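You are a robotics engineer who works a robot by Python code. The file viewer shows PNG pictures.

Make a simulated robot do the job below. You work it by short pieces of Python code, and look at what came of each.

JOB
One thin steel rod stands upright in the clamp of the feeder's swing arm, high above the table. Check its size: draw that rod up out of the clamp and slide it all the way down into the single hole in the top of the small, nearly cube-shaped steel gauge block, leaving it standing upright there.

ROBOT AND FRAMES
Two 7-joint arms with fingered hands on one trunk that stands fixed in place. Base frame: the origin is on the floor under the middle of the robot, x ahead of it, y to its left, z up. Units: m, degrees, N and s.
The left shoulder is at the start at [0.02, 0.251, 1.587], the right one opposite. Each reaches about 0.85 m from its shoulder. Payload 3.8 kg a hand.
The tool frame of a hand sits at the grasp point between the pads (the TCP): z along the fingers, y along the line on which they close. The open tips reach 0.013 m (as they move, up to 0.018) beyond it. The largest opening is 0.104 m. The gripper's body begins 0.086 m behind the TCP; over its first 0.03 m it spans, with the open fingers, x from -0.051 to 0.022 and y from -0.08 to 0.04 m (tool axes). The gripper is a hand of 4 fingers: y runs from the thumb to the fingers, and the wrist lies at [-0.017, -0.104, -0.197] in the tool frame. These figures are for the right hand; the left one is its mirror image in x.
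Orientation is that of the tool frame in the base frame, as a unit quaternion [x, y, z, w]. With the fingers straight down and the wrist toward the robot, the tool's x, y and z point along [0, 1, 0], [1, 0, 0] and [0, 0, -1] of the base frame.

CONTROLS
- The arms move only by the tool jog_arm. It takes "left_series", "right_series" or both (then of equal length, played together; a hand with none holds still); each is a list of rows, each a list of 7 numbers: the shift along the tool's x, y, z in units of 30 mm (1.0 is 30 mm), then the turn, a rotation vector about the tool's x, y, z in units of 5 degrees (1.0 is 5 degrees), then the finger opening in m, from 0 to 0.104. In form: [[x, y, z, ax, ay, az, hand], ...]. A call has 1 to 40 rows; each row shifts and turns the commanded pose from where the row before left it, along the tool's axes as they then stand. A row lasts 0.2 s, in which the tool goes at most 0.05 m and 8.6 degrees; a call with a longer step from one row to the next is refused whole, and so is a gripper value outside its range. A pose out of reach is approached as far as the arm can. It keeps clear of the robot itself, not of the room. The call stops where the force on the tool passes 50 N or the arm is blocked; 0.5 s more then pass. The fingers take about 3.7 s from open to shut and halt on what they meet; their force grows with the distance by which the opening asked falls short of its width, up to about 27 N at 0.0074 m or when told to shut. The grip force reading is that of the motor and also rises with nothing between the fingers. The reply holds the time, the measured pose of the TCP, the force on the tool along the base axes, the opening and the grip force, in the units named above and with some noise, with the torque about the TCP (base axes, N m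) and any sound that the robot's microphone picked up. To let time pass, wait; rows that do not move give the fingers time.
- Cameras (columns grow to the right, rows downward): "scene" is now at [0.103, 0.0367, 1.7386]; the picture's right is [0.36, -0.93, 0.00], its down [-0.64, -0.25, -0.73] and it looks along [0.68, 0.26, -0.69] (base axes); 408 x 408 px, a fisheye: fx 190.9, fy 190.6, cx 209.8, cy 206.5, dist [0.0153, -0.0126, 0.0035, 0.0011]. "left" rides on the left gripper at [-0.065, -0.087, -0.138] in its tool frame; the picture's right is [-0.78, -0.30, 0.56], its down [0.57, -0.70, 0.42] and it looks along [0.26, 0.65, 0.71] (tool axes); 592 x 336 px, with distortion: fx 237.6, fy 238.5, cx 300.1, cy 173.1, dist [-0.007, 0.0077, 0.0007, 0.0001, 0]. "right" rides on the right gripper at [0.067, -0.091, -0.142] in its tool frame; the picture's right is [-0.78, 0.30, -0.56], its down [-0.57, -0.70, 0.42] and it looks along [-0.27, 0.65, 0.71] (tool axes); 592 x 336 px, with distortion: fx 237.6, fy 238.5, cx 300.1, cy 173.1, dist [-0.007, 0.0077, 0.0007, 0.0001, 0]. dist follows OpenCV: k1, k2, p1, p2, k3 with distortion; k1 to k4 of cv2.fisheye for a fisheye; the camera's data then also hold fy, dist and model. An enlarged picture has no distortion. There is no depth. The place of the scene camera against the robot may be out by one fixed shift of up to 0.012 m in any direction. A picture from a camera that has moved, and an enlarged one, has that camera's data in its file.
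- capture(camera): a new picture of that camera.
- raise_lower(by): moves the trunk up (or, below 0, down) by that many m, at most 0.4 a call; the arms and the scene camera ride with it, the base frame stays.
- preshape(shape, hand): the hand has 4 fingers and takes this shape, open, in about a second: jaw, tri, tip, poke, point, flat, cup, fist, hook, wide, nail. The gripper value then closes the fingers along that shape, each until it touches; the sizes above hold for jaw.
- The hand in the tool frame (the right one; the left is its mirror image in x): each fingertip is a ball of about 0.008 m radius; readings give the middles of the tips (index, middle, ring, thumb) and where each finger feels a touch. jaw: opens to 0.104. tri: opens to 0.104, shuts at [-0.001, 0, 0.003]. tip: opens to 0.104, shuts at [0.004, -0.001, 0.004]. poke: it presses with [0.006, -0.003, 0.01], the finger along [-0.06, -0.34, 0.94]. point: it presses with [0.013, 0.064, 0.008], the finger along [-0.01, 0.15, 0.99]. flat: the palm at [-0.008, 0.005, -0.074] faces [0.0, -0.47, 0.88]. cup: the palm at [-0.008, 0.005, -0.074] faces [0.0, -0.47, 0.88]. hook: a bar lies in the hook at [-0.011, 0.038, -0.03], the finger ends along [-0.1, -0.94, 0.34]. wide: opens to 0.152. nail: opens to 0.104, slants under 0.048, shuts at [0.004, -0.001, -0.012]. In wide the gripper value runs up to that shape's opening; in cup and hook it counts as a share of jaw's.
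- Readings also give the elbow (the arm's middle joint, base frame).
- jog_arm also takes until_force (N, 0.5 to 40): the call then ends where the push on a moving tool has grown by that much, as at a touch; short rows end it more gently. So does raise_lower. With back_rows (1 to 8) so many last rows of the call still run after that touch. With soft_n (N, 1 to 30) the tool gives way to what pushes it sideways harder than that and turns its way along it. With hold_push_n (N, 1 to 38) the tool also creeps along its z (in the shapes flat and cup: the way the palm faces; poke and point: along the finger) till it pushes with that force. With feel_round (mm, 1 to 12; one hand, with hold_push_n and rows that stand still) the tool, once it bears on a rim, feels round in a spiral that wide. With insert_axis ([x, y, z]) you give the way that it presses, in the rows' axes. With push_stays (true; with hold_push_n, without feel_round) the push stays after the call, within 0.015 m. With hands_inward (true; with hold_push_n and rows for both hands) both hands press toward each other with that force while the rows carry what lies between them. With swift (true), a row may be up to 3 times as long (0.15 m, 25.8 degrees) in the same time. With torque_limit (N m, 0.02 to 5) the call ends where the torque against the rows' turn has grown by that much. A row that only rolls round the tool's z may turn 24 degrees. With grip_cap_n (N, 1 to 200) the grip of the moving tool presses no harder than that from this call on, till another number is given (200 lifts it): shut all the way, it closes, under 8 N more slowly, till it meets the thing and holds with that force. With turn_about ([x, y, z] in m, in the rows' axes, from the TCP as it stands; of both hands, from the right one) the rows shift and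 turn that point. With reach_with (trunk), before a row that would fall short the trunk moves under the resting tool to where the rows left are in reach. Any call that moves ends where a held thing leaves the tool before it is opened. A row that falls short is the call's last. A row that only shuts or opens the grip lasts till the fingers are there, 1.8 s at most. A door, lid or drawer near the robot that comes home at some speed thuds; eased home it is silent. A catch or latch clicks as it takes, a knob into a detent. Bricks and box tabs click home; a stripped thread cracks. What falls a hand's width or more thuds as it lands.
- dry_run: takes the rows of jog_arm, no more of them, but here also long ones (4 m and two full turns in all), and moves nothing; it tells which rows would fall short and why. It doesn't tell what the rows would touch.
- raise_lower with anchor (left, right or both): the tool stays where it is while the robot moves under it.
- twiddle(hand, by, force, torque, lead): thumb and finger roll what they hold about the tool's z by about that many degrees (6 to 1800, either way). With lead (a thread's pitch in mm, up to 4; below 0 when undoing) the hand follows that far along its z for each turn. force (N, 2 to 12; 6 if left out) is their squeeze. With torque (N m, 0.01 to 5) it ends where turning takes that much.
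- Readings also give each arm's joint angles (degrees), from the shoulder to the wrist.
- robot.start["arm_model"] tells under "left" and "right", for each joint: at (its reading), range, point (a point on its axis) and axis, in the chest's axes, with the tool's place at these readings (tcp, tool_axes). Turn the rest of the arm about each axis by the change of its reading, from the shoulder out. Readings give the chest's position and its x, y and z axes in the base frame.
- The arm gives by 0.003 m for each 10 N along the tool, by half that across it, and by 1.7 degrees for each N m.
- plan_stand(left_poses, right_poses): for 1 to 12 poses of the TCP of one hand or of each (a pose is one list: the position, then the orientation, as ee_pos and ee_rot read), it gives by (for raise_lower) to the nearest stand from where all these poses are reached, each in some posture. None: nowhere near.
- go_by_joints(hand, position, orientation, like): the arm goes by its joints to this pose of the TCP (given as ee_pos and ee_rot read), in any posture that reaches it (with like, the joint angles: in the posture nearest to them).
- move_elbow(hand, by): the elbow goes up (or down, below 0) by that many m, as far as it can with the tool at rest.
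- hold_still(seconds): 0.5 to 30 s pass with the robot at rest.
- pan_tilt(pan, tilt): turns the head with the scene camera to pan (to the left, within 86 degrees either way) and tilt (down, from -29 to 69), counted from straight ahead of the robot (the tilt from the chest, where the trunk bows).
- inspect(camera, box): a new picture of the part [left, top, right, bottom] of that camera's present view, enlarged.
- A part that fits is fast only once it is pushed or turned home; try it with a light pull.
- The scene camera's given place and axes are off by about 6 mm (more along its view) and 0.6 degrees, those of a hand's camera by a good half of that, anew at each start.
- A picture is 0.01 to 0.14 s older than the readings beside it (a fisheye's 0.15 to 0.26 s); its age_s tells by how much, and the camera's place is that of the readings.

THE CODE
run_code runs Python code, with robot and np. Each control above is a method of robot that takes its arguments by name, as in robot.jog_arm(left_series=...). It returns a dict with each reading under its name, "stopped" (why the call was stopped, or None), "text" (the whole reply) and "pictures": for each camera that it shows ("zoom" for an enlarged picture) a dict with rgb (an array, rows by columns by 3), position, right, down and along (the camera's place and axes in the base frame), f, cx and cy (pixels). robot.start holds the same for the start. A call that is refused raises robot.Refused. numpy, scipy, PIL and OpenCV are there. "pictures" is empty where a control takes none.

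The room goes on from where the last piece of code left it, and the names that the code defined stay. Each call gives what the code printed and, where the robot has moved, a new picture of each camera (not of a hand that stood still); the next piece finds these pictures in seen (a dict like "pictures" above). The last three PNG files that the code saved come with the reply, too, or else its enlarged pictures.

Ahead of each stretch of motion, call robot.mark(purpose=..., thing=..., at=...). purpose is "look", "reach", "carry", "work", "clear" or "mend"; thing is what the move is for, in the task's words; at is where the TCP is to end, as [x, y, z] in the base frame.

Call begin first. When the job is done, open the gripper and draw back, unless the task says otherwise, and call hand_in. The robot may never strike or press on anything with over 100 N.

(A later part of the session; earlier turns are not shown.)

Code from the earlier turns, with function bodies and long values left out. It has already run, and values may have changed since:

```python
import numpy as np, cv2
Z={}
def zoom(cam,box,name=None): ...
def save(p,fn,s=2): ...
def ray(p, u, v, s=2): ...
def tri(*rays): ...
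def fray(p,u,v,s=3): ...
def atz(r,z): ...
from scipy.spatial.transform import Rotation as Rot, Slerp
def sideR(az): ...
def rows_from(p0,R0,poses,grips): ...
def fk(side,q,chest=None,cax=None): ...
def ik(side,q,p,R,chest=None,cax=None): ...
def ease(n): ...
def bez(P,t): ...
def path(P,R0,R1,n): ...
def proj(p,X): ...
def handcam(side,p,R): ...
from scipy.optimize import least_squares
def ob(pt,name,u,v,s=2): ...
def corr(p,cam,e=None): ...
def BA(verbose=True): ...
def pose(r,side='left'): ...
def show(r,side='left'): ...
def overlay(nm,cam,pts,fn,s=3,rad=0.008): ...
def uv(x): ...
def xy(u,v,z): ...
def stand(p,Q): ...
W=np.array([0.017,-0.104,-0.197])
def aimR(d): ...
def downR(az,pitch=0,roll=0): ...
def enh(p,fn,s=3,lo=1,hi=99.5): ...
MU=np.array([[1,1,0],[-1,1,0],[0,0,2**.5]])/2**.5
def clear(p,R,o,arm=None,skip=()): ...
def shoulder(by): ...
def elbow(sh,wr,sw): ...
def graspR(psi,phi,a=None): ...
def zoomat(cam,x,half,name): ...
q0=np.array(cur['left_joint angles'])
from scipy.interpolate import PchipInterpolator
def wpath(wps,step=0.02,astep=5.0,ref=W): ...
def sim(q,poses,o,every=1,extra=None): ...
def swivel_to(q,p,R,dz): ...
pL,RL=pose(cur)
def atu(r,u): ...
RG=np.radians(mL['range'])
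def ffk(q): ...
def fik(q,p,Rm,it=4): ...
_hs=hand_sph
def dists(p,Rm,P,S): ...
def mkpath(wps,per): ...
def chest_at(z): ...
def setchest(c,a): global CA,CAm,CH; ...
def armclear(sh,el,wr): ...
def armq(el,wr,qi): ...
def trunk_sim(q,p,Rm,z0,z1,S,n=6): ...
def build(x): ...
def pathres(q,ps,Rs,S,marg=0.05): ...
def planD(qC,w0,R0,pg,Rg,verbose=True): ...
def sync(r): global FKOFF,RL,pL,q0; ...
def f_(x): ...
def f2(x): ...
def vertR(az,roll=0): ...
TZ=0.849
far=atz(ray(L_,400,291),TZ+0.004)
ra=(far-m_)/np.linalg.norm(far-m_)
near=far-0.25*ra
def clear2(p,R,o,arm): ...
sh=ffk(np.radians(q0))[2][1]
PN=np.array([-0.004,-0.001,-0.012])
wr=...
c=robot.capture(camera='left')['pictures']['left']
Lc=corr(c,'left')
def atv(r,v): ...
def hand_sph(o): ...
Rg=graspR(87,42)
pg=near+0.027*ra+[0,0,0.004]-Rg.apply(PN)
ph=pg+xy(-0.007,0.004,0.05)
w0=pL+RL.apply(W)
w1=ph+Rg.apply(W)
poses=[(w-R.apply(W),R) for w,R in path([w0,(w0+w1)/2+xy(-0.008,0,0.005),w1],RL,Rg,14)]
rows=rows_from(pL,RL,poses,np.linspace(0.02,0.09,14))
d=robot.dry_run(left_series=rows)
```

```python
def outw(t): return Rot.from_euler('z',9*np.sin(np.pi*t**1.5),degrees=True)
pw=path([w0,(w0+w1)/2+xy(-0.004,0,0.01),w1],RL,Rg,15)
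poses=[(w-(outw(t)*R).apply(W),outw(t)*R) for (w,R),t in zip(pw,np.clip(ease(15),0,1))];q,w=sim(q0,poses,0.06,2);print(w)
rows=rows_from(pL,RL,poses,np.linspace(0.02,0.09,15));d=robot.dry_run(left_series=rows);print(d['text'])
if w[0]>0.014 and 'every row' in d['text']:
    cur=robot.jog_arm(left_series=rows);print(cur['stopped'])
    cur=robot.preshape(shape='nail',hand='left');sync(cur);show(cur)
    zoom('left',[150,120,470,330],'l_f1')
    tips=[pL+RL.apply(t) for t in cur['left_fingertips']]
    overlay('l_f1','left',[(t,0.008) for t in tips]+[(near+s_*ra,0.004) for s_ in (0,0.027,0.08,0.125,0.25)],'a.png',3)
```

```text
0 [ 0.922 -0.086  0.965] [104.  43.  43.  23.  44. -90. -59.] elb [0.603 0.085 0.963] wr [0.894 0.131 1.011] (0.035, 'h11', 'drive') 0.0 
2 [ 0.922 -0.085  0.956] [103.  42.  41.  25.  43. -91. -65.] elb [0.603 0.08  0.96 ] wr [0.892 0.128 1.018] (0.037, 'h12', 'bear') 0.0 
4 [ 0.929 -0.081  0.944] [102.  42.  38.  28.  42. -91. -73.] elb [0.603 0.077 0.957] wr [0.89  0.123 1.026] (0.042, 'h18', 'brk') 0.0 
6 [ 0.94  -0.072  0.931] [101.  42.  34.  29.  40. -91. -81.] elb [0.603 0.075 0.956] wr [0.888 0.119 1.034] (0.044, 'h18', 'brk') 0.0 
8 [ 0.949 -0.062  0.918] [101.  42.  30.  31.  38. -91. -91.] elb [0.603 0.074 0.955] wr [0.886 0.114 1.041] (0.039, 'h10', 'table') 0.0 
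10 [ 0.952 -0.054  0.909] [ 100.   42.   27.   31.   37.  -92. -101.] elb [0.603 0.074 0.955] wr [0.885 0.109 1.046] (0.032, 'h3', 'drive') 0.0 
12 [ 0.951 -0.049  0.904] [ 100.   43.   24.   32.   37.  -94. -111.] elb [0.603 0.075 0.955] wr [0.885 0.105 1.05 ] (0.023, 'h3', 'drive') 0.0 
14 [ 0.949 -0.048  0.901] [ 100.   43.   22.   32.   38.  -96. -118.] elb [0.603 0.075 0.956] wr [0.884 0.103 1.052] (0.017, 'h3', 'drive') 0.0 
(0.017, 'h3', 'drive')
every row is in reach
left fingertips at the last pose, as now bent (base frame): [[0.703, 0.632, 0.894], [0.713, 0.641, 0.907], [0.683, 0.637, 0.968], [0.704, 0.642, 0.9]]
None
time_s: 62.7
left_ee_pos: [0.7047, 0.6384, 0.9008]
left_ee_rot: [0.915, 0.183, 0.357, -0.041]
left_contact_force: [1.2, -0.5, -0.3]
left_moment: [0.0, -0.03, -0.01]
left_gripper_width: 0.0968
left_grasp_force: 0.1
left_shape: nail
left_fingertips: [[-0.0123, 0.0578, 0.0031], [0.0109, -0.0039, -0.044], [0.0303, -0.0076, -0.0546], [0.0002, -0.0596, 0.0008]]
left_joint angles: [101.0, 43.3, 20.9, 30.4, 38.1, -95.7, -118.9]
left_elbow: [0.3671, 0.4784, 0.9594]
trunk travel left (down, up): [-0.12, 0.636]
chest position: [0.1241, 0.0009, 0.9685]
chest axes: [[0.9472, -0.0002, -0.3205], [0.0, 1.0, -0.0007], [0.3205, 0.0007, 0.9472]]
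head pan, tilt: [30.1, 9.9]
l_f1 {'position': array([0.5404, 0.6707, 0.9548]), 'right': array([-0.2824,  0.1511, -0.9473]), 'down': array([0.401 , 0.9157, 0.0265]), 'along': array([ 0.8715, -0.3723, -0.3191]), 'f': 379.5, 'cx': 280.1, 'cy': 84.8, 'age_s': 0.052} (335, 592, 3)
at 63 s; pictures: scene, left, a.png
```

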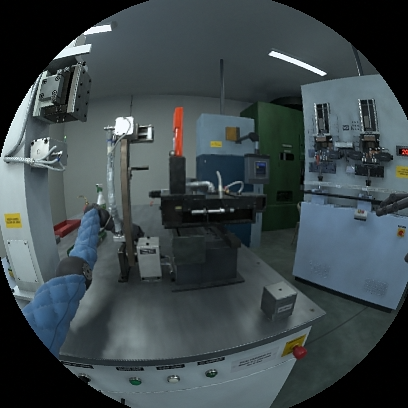

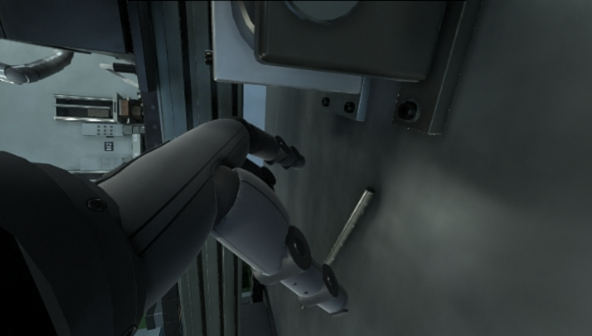

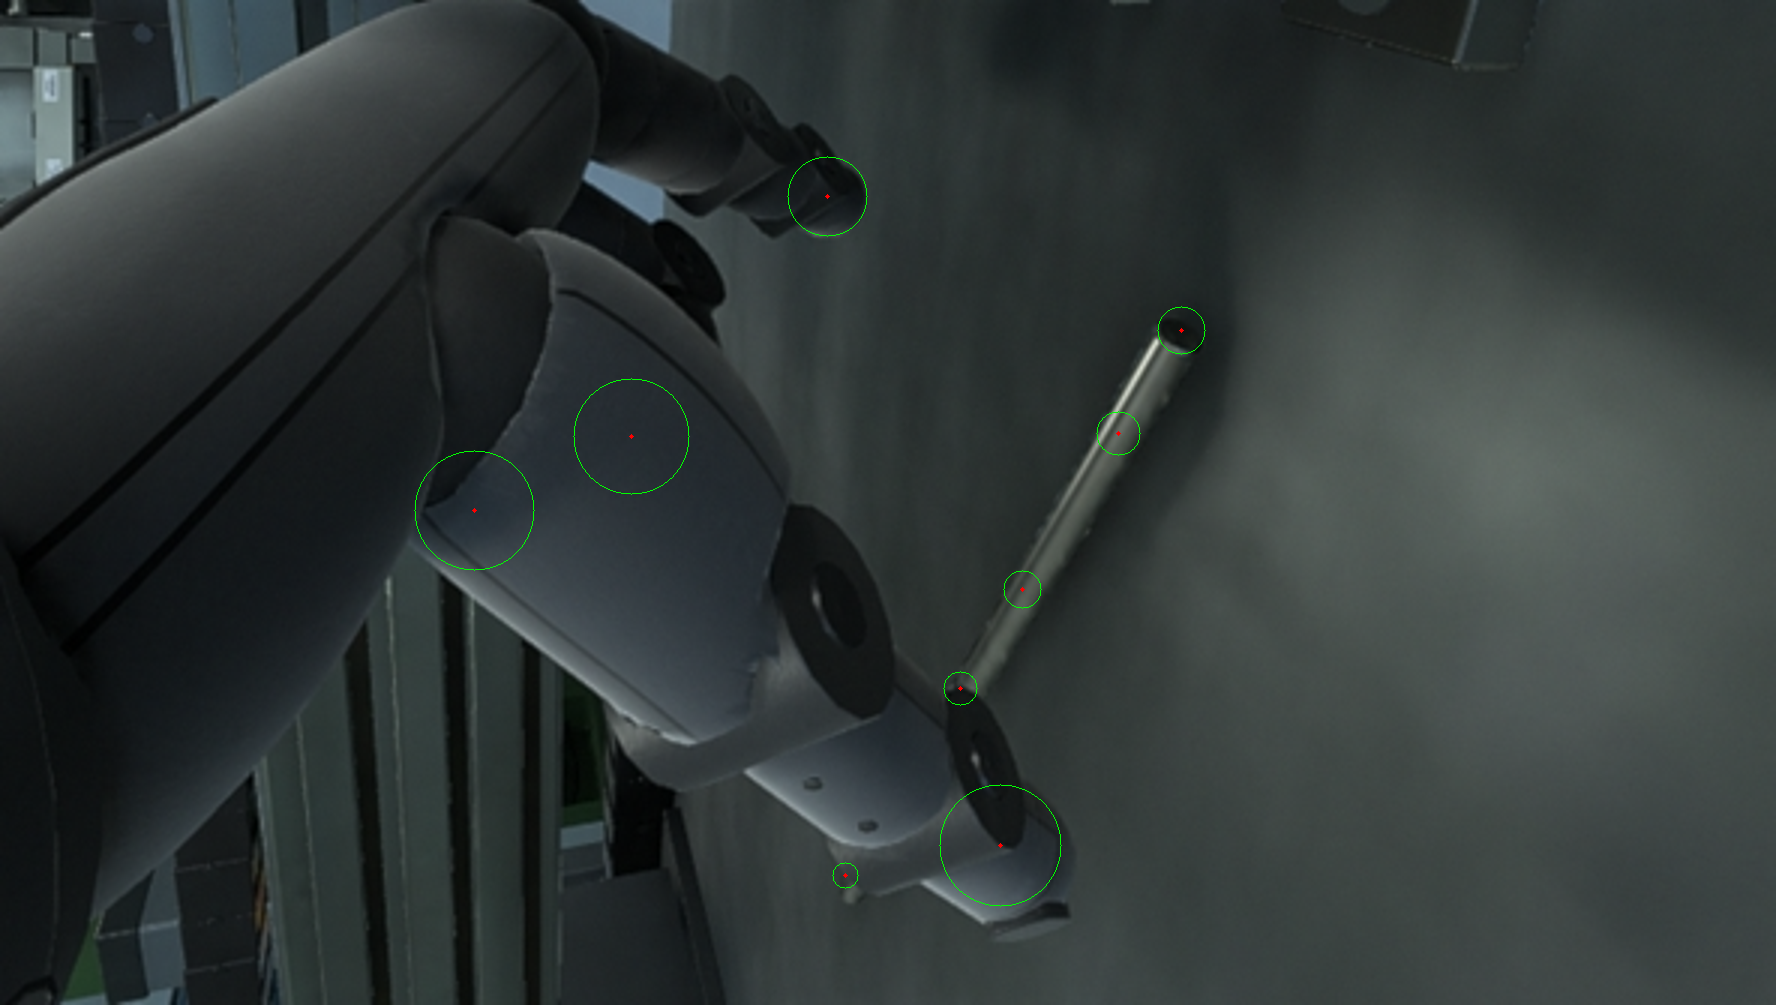

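```python
p2=pg+xy(-0.002,0.001,0.024)
poses=path([pL,p2],RL,Rg,12);rows=rows_from(pL,RL,poses,np.linspace(0.09,0.022,12))+[[0,0,0,0,0,0,0.022]]*2
cur=robot.jog_arm(left_series=rows);sync(cur);show(cur)
zoom('left',[250,170,410,290],'l_f2')
tips=[pL+RL.apply(t) for t in cur['left_fingertips']];print([uv(t) for t in tips])
Z['l_f2']['rgb']=(np.clip(Z['l_f2']['rgb']/140.,0,1)**0.7*255).astype(np.uint8)
overlay('l_f2','left',[(t,0.008) for t in tips]+[(near+s_*ra,0.004) for s_ in (0,0.027,0.08,0.125,0.25)],'a.png',3)
enh(zoomat('scene',pL+[0,0,0.02],25,'s_f2'),'b.png',2)
```

```text
time_s: 68.3
left_ee_pos: [0.7101, 0.6402, 0.8745]
left_ee_rot: [0.916, 0.186, 0.353, -0.047]
left_contact_force: [-0.1, 0.0, 0.2]
left_mean force: [-0.3, -0.16, -0.08]
left_moment: [0.02, -0.04, 0.02]
left_gripper_width: 0.022
left_grasp_force: 0.1
left_shape: nail
left_fingertips: [[-0.0092, 0.0164, -0.0119], [0.0108, -0.0028, -0.0463], [0.0303, -0.0076, -0.0546], [-0.0015, -0.0185, -0.0146]]
left_joint angles: [97.9, 43.0, 21.8, 30.0, 38.8, -93.3, -120.3]
left_elbow: [0.3688, 0.4804, 0.9502]
left joints allow a turn about the tool's z of: [0.0, -240.0]
trunk travel left (down, up): [-0.12, 0.636]
chest position: [0.1241, 0.0009, 0.9685]
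chest axes: [[0.9472, -0.0002, -0.3206], [0.0, 1.0, -0.0007], [0.3206, 0.0007, 0.9472]]
head pan, tilt: [30.1, 9.9]
l_f2 {'position': array([0.5471, 0.6705, 0.9289]), 'right': array([-0.287 ,  0.1556, -0.9452]), 'down': array([0.3946, 0.9183, 0.0313]), 'along': array([ 0.8729, -0.364 , -0.325 ]), 'f': 664.2, 'cx': 212.2, 'cy': 8.8, 'age_s': 0.052} (335, 592, 3)
[array([ 0.935, -0.059,  0.878]), array([ 0.936, -0.036,  0.916]), array([ 0.946, -0.035,  0.935]), array([ 0.952, -0.028,  0.884])]
at 68 s; pictures: scene, left, a.png, b.png
```

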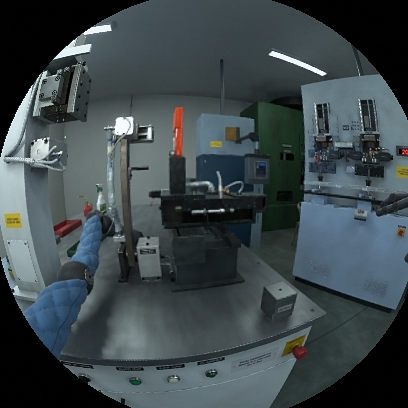

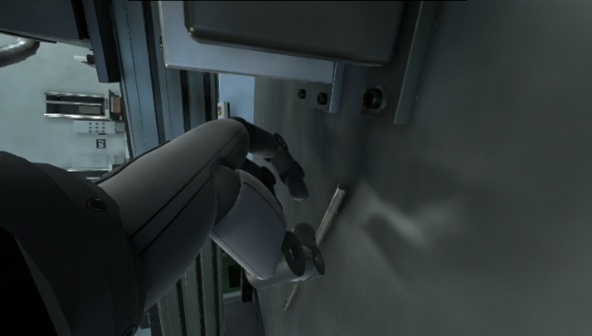

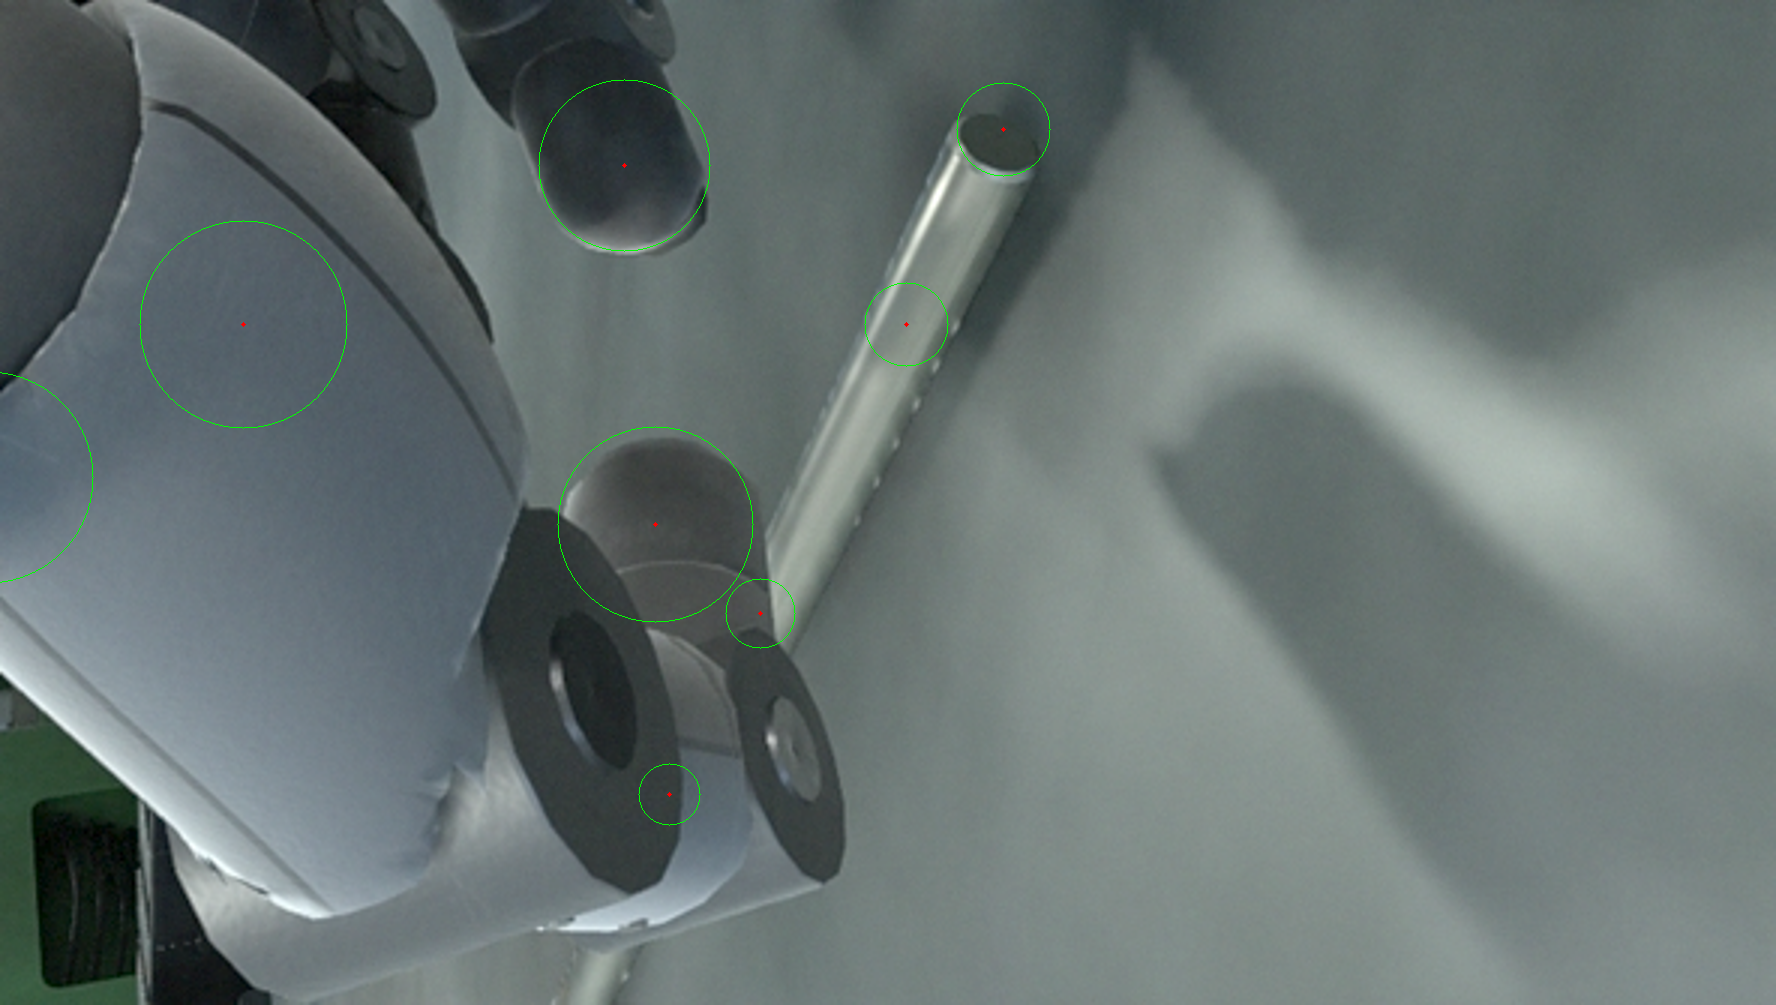

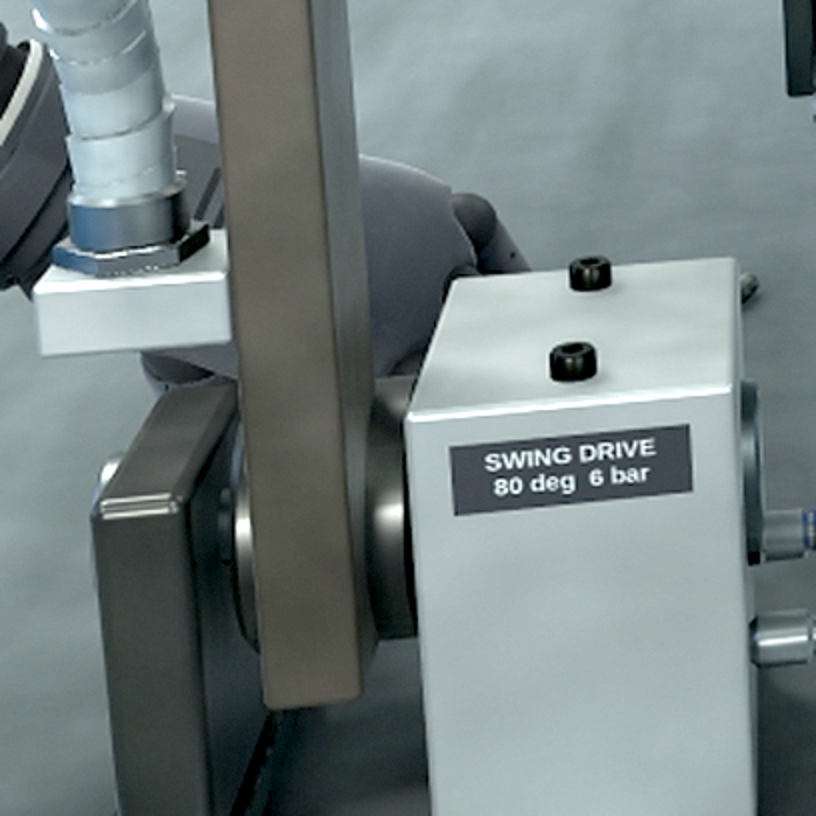

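```python
L_=corr(Z['l_f2'],'left')
def at_toolx(r,x):
    o,d=r;o=RL.inv().apply(o-pL);d=RL.inv().apply(d);return o+d*(x-o[0])/d[0]
ipj=at_toolx(ray(L_,843,845,3),-0.0115);nl=at_toolx(ray(L_,707,205,3),-0.0135);print(ipj,nl)
near=atz(ray(L_,998,143,3),TZ+0.004);m_=atz(ray(L_,812,520,3),TZ+0.004);print(uv(near),uv(m_));ra=(far-near)/np.linalg.norm(far-near)
ti,tt=np.array([-0.0082,0.0098,-0.012]),np.array([-0.001,-0.0118,-0.0133])
for psi in (76,79,82):
    R=graspR(psi,41);print(psi,[(R.apply(v)[2]-R.apply(ti)[2]).round(4) for v in (tt,ipj+[0,0.006,0.001],nl+[0.001,-0.006,0])])
Rg=graspR(79,41);PN=(ti+tt)/2;pg=near+0.021*ra+[0,0,0.004]-Rg.apply(PN);print(np.linalg.norm(pg+Rg.apply(W)-sh),clear2(pg,Rg,0.02,(sh,elbow(sh,pg+Rg.apply(W),-80),pg+Rg.apply(W))))
poses=path([pL,pg+[0,0,0.011]],RL,Rg,5);q,w=sim(q0,poses+[(pg,Rg)],0.02,1)
rows=rows_from(pL,RL,poses+[(pg,Rg)],0.018);print(robot.dry_run(left_series=rows)['text'])
```

```text
[-0.0115     -0.05169208 -0.02428925] [-0.0135      0.01070783 -0.00706995]
[ 0.923 -0.036  0.853] [ 0.977 -0.058  0.853]
76 [np.float64(0.0003), np.float64(-0.0073), np.float64(-0.0076)]
79 [np.float64(0.0015), np.float64(-0.0044), np.float64(-0.0074)]
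82 [np.float64(0.0026), np.float64(-0.0014), np.float64(-0.0072)]
0.6209498804538904 (0.024, 'h3', 'drive')
0 [ 0.954 -0.05   0.873] [  99.   43.   22.   28.   39.  -93. -121.] elb [0.603 0.078 0.948] wr [0.891 0.102 1.023] (0.005, 'h0', 'table') 0.0 
1 [ 0.954 -0.05   0.87 ] [  99.   44.   23.   26.   40.  -93. -121.] elb [0.603 0.081 0.95 ] wr [0.893 0.106 1.017] (0.003, 'h0', 'table') 0.0 
2 [ 0.953 -0.05   0.867] [ 100.   44.   24.   24.   40.  -92. -122.] elb [0.603 0.085 0.953] wr [0.895 0.111 1.01 ] (0.0, 'h0', 'table') 0.0 
3 [ 0.953 -0.051  0.864] [ 101.   45.   24.   21.   41.  -91. -122.] elb [0.603 0.089 0.957] wr [0.897 0.115 1.003] (-0.003, 'h10', 'table') 0.0 
4 [ 0.953 -0.051  0.862] [ 101.   45.   24.   19.   41.  -90. -123.] elb [0.602 0.091 0.961] wr [0.898 0.117 0.998] (-0.005, 'h10', 'table') 0.0 
5 [ 0.953 -0.051  0.851] [  99.   45.   25.   20.   42.  -90. -123.] elb [0.602 0.091 0.952] wr [0.898 0.117 0.987] (-0.011, 'h10', 'table') 0.0 
every row is in reach
left fingertips at the last pose, as now bent (base frame): [[0.702, 0.617, 0.857], [0.685, 0.638, 0.891], [0.691, 0.649, 0.909], [0.693, 0.652, 0.857]]
at 68 s; pictures: scene
```

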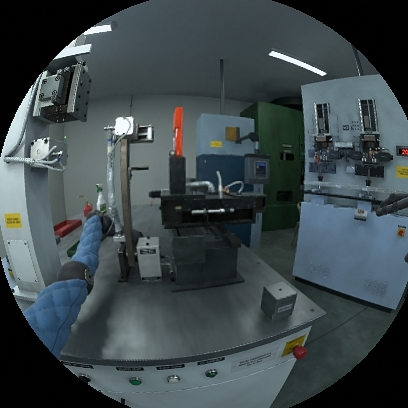

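```python
Rg=graspR(78.5,43);pg=near+0.022*ra+[0,0,0.004]-Rg.apply(PN)
poses=path([pL,pg+[0,0,0.009]],RL,Rg,5)
cur=robot.jog_arm(left_series=rows_from(pL,RL,poses,0.018));sync(cur);print((pL-poses[-1][0]).round(4),cur['left_fingertips'])
poses=[(np.r_[pg[:2],z],RL) for z in np.linspace(pL[2],pg[2]-0.005,11)[1:]]
cur=robot.jog_arm(left_series=rows_from(pL,RL,poses,0.018),until_force=2.0);sync(cur);show(cur)
def look(nm,fn='a.png',box=[250,170,410,290],extra=[]):
    zoom('left',box,nm);tips=[pL+RL.apply(t) for t in cur['left_fingertips']];print([(MU@t).round(4) for t in (tips[0],tips[3])])
    Z[nm]['rgb']=(np.clip(Z[nm]['rgb']/150.,0,1)**0.7*255).astype(np.uint8)
    overlay(nm,'left',[(t,0.008) for t in (tips[0],tips[3])]+[(near+s_*ra,0.004) for s_ in (0,0.022,0.08,0.125,0.25)]+extra,fn,3)
look('l_f3')
```

```text
[-0.0001 -0.0018 -0.    ] [[-0.0092, 0.0164, -0.0119], [0.0108, -0.0028, -0.0463], [0.0303, -0.0076, -0.0546], [-0.0001, -0.0175, -0.0124]]
time_s: 71.8
left_ee_pos: [0.7103, 0.6392, 0.8545]
left_ee_rot: [0.9, 0.211, 0.381, 0.023]
left_contact_force: [0.3, 0.2, 2.1]
left_moment: [0.04, 0.01, 0.0]
left_gripper_width: 0.0195
left_grasp_force: 0.0
left_shape: nail
left_fingertips: [[-0.0092, 0.0164, -0.0119], [0.0108, -0.0028, -0.0463], [0.0303, -0.0076, -0.0546], [-0.0001, -0.0175, -0.0124]]
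left_touch: [-, -, -, [-0.0041, -0.0205, -0.0036]]
left_joint angles: [94.3, 44.1, 28.3, 26.8, 44.3, -91.3, -122.6]
left_elbow: [0.3619, 0.4835, 0.9375]
left joints allow a turn about the tool's z of: [0.0, -240.0]
trunk travel left (down, up): [-0.12, 0.636]
chest position: [0.1239, 0.0008, 0.9685]
chest axes: [[0.9473, -0.0002, -0.3203], [0.0, 1.0, -0.0006], [0.3203, 0.0006, 0.9473]]
head pan, tilt: [30.1, 9.9]
stopped in row 9 (left hand): the force on the tool changed by as much as was asked; the commanded pose now lies on the row's line, as far along as the tool got
l_f3 {'position': array([0.5433, 0.6754, 0.8894]), 'right': array([-0.203 ,  0.0282, -0.9788]), 'down': array([ 0.3965,  0.9163, -0.0558]), 'along': array([ 0.8953, -0.3994, -0.1971]), 'f': 664.2, 'cx': 212.2, 'cy': 8.8, 'age_s': 0.04} (335, 592, 3)
[array([ 0.9344, -0.0587,  0.86  ]), array([ 0.9538, -0.0295,  0.8597])]
at 72 s; pictures: scene, left, a.png
```

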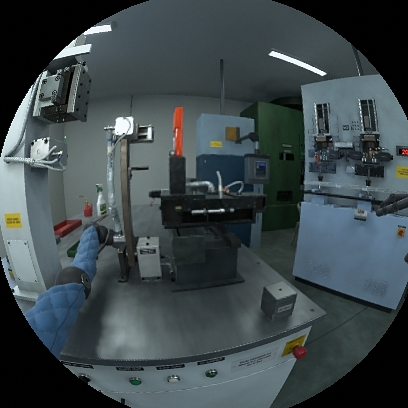

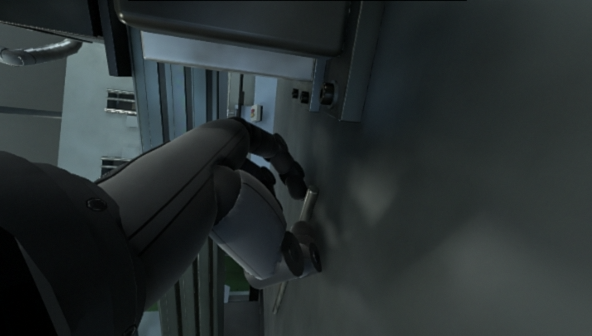

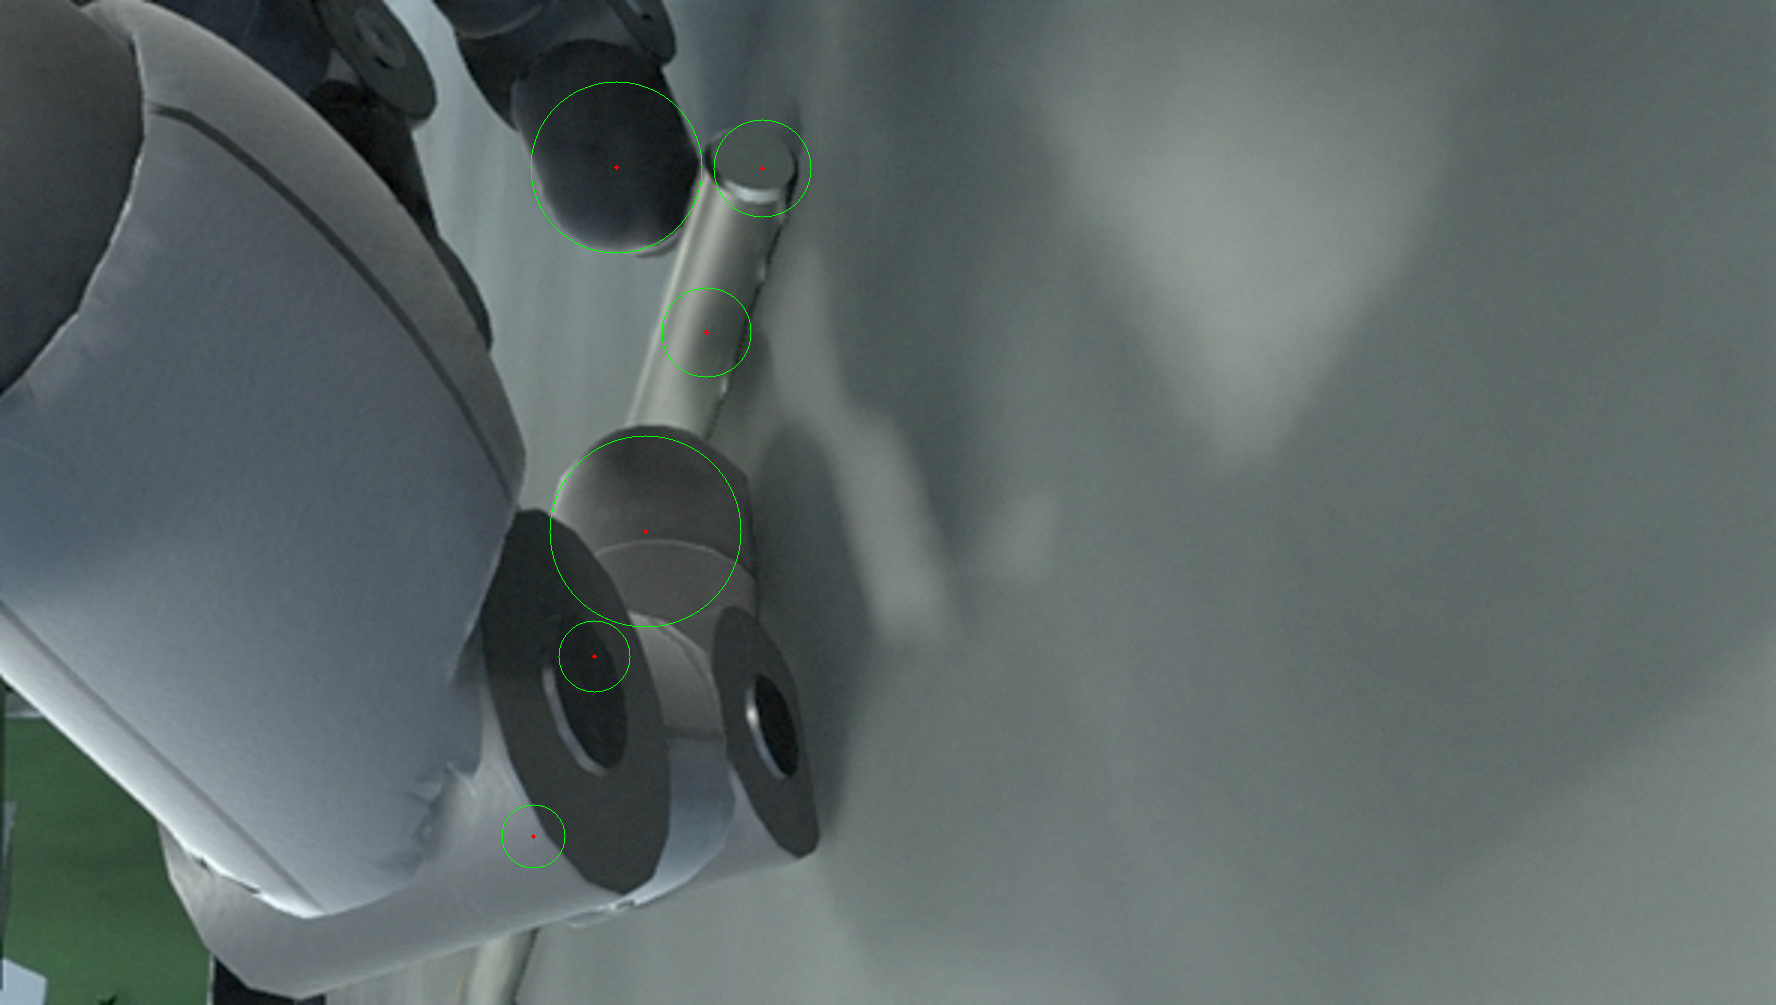

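```python
cur=robot.jog_arm(left_series=[[0,0,0,0,0,0,0.0]]*3,grip_cap_n=8,hold_push_n=3);sync(cur);show(cur);look('l_f4')
```

```text
time_s: 73.9
left_ee_pos: [0.7121, 0.6385, 0.8542]
left_ee_rot: [0.9, 0.213, 0.38, 0.024]
left_contact_force: [-0.1, -1.3, 1.7]
left_mean force: [0.04, -0.61, 2.49]
left_moment: [-0.01, 0.04, 0.02]
left_gripper_width: 0.0033
left_grasp_force: 7.6
left_shape: nail
left_fingertips: [[-0.0077, 0.0075, -0.0128], [0.011, -0.0034, -0.0545], [0.0292, -0.0071, -0.0631], [-0.0003, -0.011, -0.0124]]
left_touch: [[-0.0094, 0.0002, -0.0069], -, -, [-0.003, -0.0054, -0.0056]]
left_joint angles: [95.9, 44.6, 27.7, 24.2, 43.9, -90.5, -123.3]
left_elbow: [0.3588, 0.4881, 0.9401]
left joints allow a turn about the tool's z of: [0.0, -240.0]
trunk travel left (down, up): [-0.12, 0.636]
chest position: [0.1238, 0.0006, 0.9685]
chest axes: [[0.9473, -0.0001, -0.3202], [0.0, 1.0, -0.0004], [0.3202, 0.0004, 0.9473]]
head pan, tilt: [30.1, 9.9]
l_f4 {'position': array([0.5445, 0.6759, 0.8897]), 'right': array([-0.2047,  0.0242, -0.9785]), 'down': array([ 0.394 ,  0.9172, -0.0597]), 'along': array([ 0.8961, -0.3977, -0.1973]), 'f': 664.2, 'cx': 212.2, 'cy': 8.8, 'age_s': 0.031} (335, 592, 3)
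[array([ 0.9392, -0.0524,  0.8596]), array([ 0.9519, -0.037 ,  0.8605])]
at 74 s; pictures: scene, left, a.png
```

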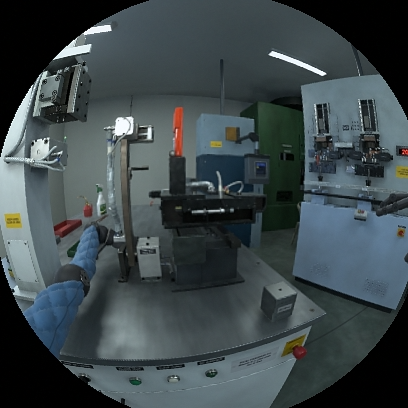

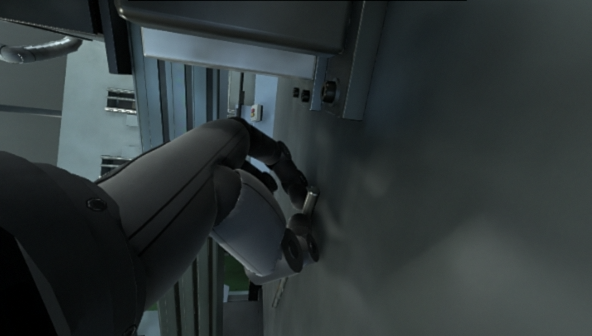

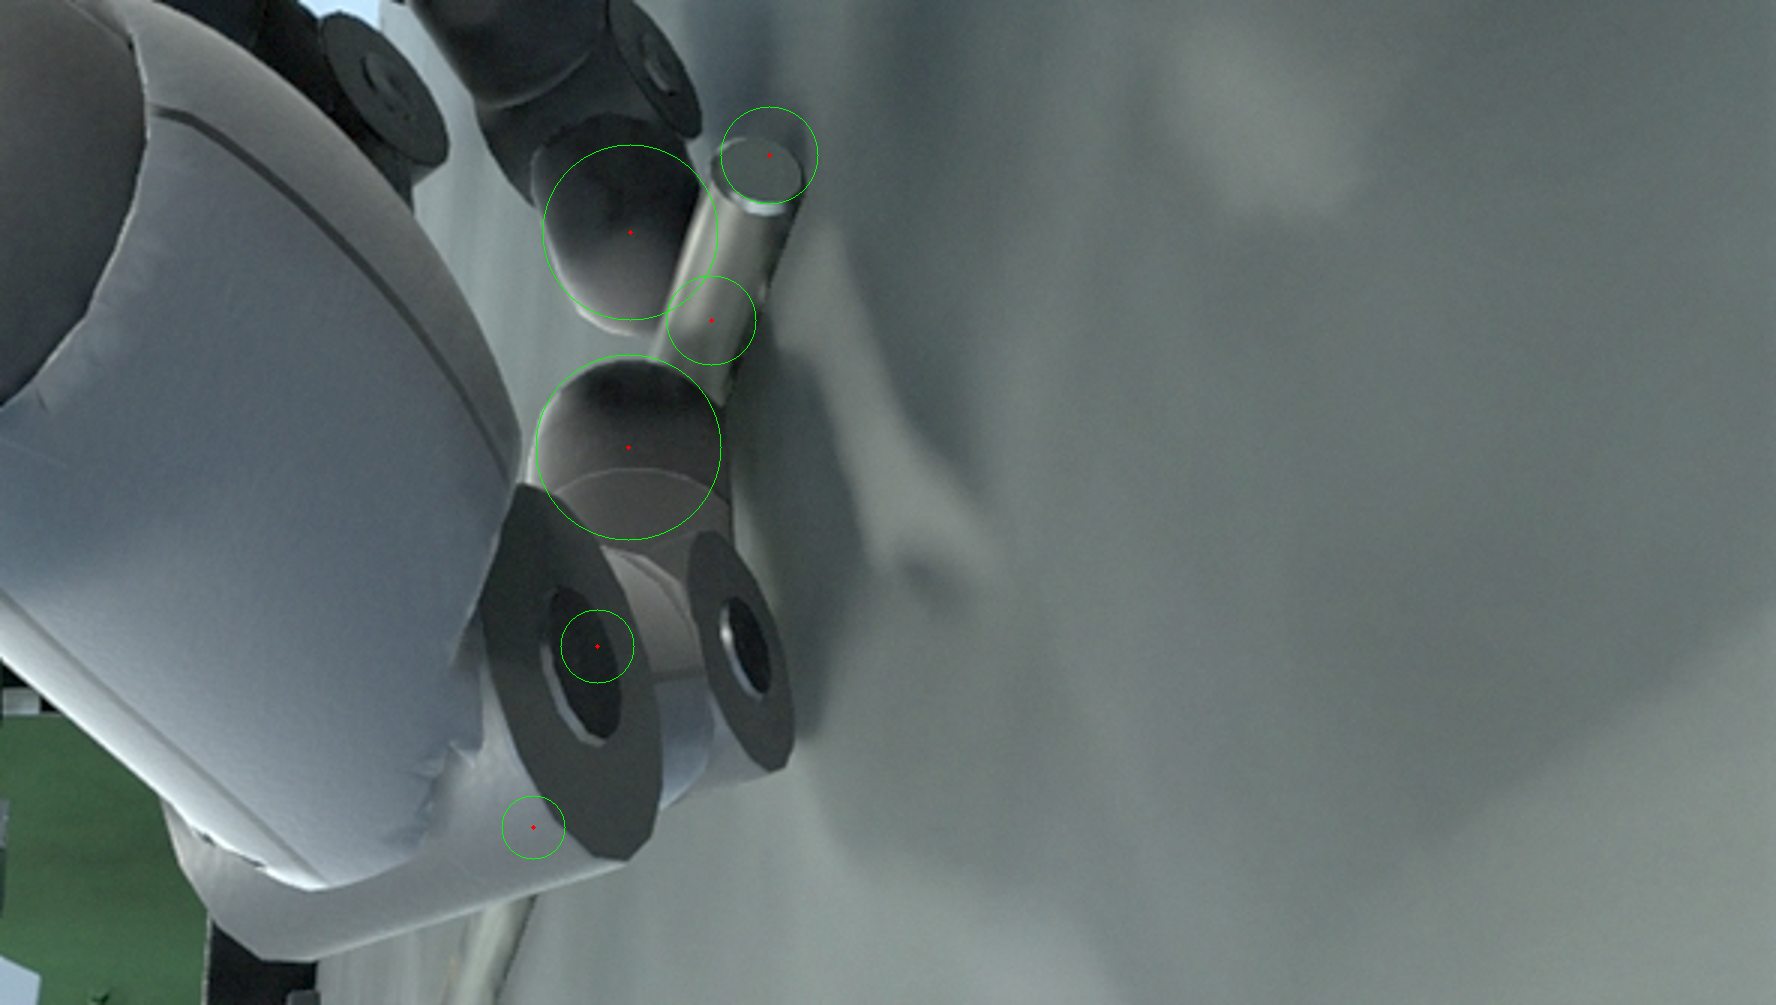

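```python
def hand_sph(o):
    h=max(0,o-0.004)/2
    return np.array([(-0.008,0.008+h,-0.013,.009),(-0.009,0.028+h,-0.018,.012),(-0.01,0.045+h/2,-0.037,.013),(-0.01,0.03,-0.072,.015),(0.011,0.035,-0.033,.013),(0.011,0.012,-0.035,.012),(0.011,0.03,-0.072,.015),(0.036,0.033,-0.035,.013),(0.035,0.012,-0.036,.012),(0.037,0.03,-0.072,.015),(0,-0.011-h,-0.012,.01),(0,-0.034-h,-0.02,.013),(0,-0.055-h/2,-0.045,.017),(0,-0.045,-0.075,.02),(0.015,0.005,-0.09,.035),(0.016,-0.035,-0.12,.038),(0.017,-0.07,-0.153,.041),(0.017,-0.104,-0.197,.044),(-0.068,-0.097,-0.152,.024),(-0.04,-0.085,-0.15,.014)])
SN=hand_sph(0.004)
GT=np.array([-0.0062,-0.0026,-0.0062]);g0=pL+RL.apply(GT);LR=np.linalg.norm(far-g0);print(MU@g0,LR)
def rodframe(g,f):
    a=(f-g)/np.linalg.norm(f-g);r_=np.cross(a,[0,0,1]);r_/=np.linalg.norm(r_);return Rot.from_matrix(np.c_[a,-r_,np.cross(r_,a)])
REL=rodframe(g0,np.r_[far[:2],g0[2]]).inv()*RL
def dragposes(G,f0,g0z,REL,LR,per=6):
    t=np.arange(len(G));Y=PchipInterpolator(t,G)(np.linspace(0,t[-1],per*t[-1]*3+1)[1:]);f=f0.copy();f[2]=g0z;out=[]
    for i,y in enumerate(Y):
        g=MU.T@y[:3];d=f[:2]-g[:2];f[:2]=g[:2]+d/np.linalg.norm(d)*np.sqrt(LR**2-(g[2]-g0z)**2)
        if i%3==2:
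            R=rodframe(g,f)*Rot.from_euler('x',y[3],degrees=True)*Rot.from_euler('z',y[4],degrees=True)*REL;out.append((g-R.apply(GT),R,g,f.copy()))
    return out
u0=MU@g0
G0=np.array([[*u0,0,0],[0.945,0.0,0.875,20,8],[0.935,0.06,0.89,42,15],[0.895,0.085,0.89,48,16],[0.84,0.09,0.89,48,16],[0.77,0.085,0.89,45,16],[0.69,0.06,0.885,35,16]])
ZC=[0.9685,0.9685,1.06,1.19,1.19,1.19]
def dragres(x,verbose=False):
    G=G0.copy();G[1:,:4]+=x[:24].reshape(6,4)*[1,1,1,400];zc=np.array(ZC)+np.r_[0,0,x[24],x[25],x[25],x[25]]
    ps=dragposes(G,far,g0[2],REL,LR,4);q=np.radians(q0);out=[];z=0.9685;setchest(*chest_at(z))
    for i,(p,R,g,f) in enumerate(ps):
        if zc[i//4]!=z:
            pp,RR_=ps[i-1][:2];q,P,d=trunk_sim(q,pp,RR_.as_matrix(),z,zc[i//4],SN,4);z=zc[i//4];out.append([max(0,np.linalg.norm(pp+RR_.apply(W)-P[1])-0.608)*400])
        Rm=R.as_matrix();q,P,e=fik(q,p,Rm,3);d=dists(p,Rm,P,SN);low=(p+SN[:,:3]@Rm.T)[:,2]-SN[:,3]-0.85
        m=np.full(len(d),0.035);m[:20][np.abs(d[:20]-low)<1e-6]=0.004;L=np.linalg.norm(p+Rm@W-P[1])
        out+=[np.maximum(0,m-d)*100,np.maximum(0,np.radians(8)-np.minimum(q-RG[:,0],RG[:,1]-q))*6,[e*20,max(0,L-0.617)*400]]
        if verbose: print(i,round(z,3),uv(g),'far',uv(f),np.degrees(q).round(),'elb',uv(P[3]),'wr',uv(P[5]),round(L,3),(d-m+0.035).min().round(3),(d-m).argmin(),low.min().round(3))
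    if verbose: print(G.round(3));return G,zc
    return np.concatenate(out+[x*12])
s=least_squares(dragres,np.zeros(26),x_scale=0.01,max_nfev=40);print(s.cost);GD,ZD=dragres(s.x,True);sync(cur)
```

```text
[ 0.94797339 -0.04621949  0.85389392] 0.22176441564151947
3.353786059319825
0 0.969 [ 0.953 -0.046  0.855] far [ 1.156 -0.136  0.854] [  96.   44.   27.   25.   43.  -89. -122.] elb [0.601 0.085 0.939] wr [0.895 0.116 0.988] 0.618 0.028 3 0.0
1 0.969 [ 0.957 -0.045  0.857] far [ 1.159 -0.137  0.854] [  97.   44.   25.   25.   41.  -88. -121.] elb [0.601 0.082 0.942] wr [0.894 0.11  0.996] 0.618 0.03 15 0.004
2 0.969 [ 0.961 -0.043  0.86 ] far [ 1.161 -0.139  0.854] [  97.   44.   23.   27.   39.  -88. -120.] elb [0.602 0.078 0.944] wr [0.893 0.102 1.007] 0.617 0.031 15 0.006
3 0.969 [ 0.965 -0.041  0.864] far [ 1.163 -0.139  0.854] [  98.   43.   21.   28.   37.  -87. -120.] elb [0.602 0.074 0.945] wr [0.891 0.092 1.019] 0.615 0.032 15 0.009
4 0.969 [ 0.968 -0.025  0.868] far [ 1.159 -0.137  0.854] [ 101.   44.   16.   26.   34.  -88. -125.] elb [0.602 0.077 0.959] wr [0.891 0.093 1.034] 0.617 0.034 15 0.009
5 0.969 [0.971 0.009 0.873] far [ 1.145 -0.127  0.854] [ 102.   46.   11.   26.   32.  -91. -135.] elb [0.602 0.087 0.966] wr [0.889 0.106 1.049] 0.617 0.033 14 0.008
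6 0.969 [0.974 0.045 0.88 ] far [ 1.128 -0.111  0.854] [  97.   49.   10.   35.   32.  -95. -145.] elb [0.601 0.1   0.949] wr [0.878 0.124 1.059] 0.609 0.034 14 0.008
7 0.969 [0.974 0.069 0.888] far [ 1.116 -0.098  0.854] [  92.   51.   10.   43.   33.  -97. -152.] elb [0.599 0.112 0.931] wr [0.865 0.132 1.065] 0.598 0.035 28 0.008
8 1.032 [0.97  0.081 0.904] far [ 1.107 -0.087  0.854] [  79.   49.    9.   46.   31.  -90. -157.] elb [0.575 0.127 0.962] wr [0.85  0.122 1.08 ] 0.593 0.042 14 0.017
9 1.032 [0.959 0.09  0.926] far [ 1.094 -0.071  0.854] [  76.   50.    5.   55.   28.  -94. -157.] elb [0.572 0.134 0.953] wr [0.83  0.104 1.101] 0.576 0.04 14 0.035
10 1.032 [0.943 0.097 0.947] far [ 1.078 -0.053  0.854] [  74.   51.    2.   63.   26.  -99. -156.] elb [0.57  0.142 0.95 ] wr [0.811 0.088 1.119] 0.559 0.035 9 0.053
11 1.032 [0.925 0.103 0.956] far [ 1.063 -0.038  0.854] [  71.   53.    2.   69.   25. -104. -154.] elb [0.567 0.149 0.944] wr [0.793 0.08  1.127] 0.544 0.034 18 0.061
12 1.19 [0.899 0.108 0.951] far [ 1.048 -0.024  0.854] [  45.   45.    4.   65.   21.  -84. -145.] elb [0.499 0.177 1.03 ] wr [0.767 0.079 1.121] 0.554 0.03 18 0.056
13 1.19 [0.863 0.113 0.941] far [ 1.028 -0.007  0.854] [  35.   44.    9.   79.   20.  -87. -134.] elb [0.476 0.199 1.   ] wr [0.728 0.078 1.107] 0.517 0.031 18 0.045
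14 1.19 [0.827 0.117 0.928] far [1.005 0.007 0.854] [  25.   42.   13.   90.   17.  -88. -126.] elb [0.449 0.215 0.973] wr [0.688 0.077 1.09 ] 0.481 0.032 9 0.031
15 1.19 [0.801 0.118 0.918] far [0.987 0.017 0.854] [  19.   39.   16.   97.   15.  -88. -120.] elb [0.427 0.222 0.954] wr [0.658 0.076 1.076] 0.456 0.034 18 0.02
16 1.19 [0.785 0.117 0.909] far [0.978 0.022 0.854] [  17.   36.   19.  100.   14.  -88. -116.] elb [0.414 0.221 0.942] wr [0.645 0.08  1.07 ] 0.444 0.035 18 0.013
17 1.19 [0.773 0.113 0.9  ] far [0.971 0.025 0.854] [  16.   33.   23.  102.   17.  -88. -112.] elb [0.402 0.212 0.931] wr [0.639 0.092 1.069] 0.437 0.035 18 0.01
18 1.19 [0.762 0.109 0.893] far [0.965 0.028 0.854] [  16.   29.   28.  103.   20.  -88. -108.] elb [0.392 0.202 0.921] wr [0.634 0.106 1.068] 0.432 0.035 7 0.01
19 1.19 [0.75  0.103 0.889] far [0.956 0.031 0.854] [  16.   26.   31.  105.   22.  -89. -104.] elb [0.382 0.192 0.913] wr [0.626 0.113 1.067] 0.424 0.035 7 0.012
20 1.19 [0.736 0.096 0.887] far [0.946 0.034 0.854] [  16.   23.   33.  108.   21.  -90. -101.] elb [0.372 0.183 0.905] wr [0.614 0.112 1.066] 0.413 0.036 7 0.014
21 1.19 [0.721 0.086 0.886] far [0.935 0.037 0.854] [ 16.  20.  33. 111.  19. -90. -96.] elb [0.362 0.171 0.898] wr [0.601 0.105 1.065] 0.401 0.038 7 0.015
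22 1.19 [0.706 0.074 0.885] far [0.923 0.039 0.854] [ 16.  17.  33. 114.  16. -91. -91.] elb [0.35  0.158 0.891] wr [0.585 0.093 1.064] 0.388 0.039 14 0.016
23 1.19 [0.691 0.06  0.885] far [0.91  0.041 0.854] [ 16.  14.  31. 117.  11. -92. -86.] elb [0.339 0.143 0.886] wr [0.569 0.075 1.064] 0.375 0.042 14 0.016
[[ 9.4800e-01 -4.6000e-02  8.5400e-01  0.0000e+00  0.0000e+00]
 [ 9.6500e-01 -4.1000e-02  8.6400e-01  1.0944e+01  8.0000e+00]
 [ 9.7400e-01  6.9000e-02  8.8800e-01  5.1907e+01  1.5000e+01]
 [ 9.2500e-01  1.0300e-01  9.5600e-01  7.9024e+01  1.6000e+01]
 [ 8.0100e-01  1.1800e-01  9.1800e-01  7.6678e+01  1.6000e+01]
 [ 7.5000e-01  1.0300e-01  8.8900e-01  4.7131e+01  1.6000e+01]
 [ 6.9100e-01  6.0000e-02  8.8500e-01  3.4443e+01  1.6000e+01]]
at 74 s; pictures: none, as the robot has not moved
```

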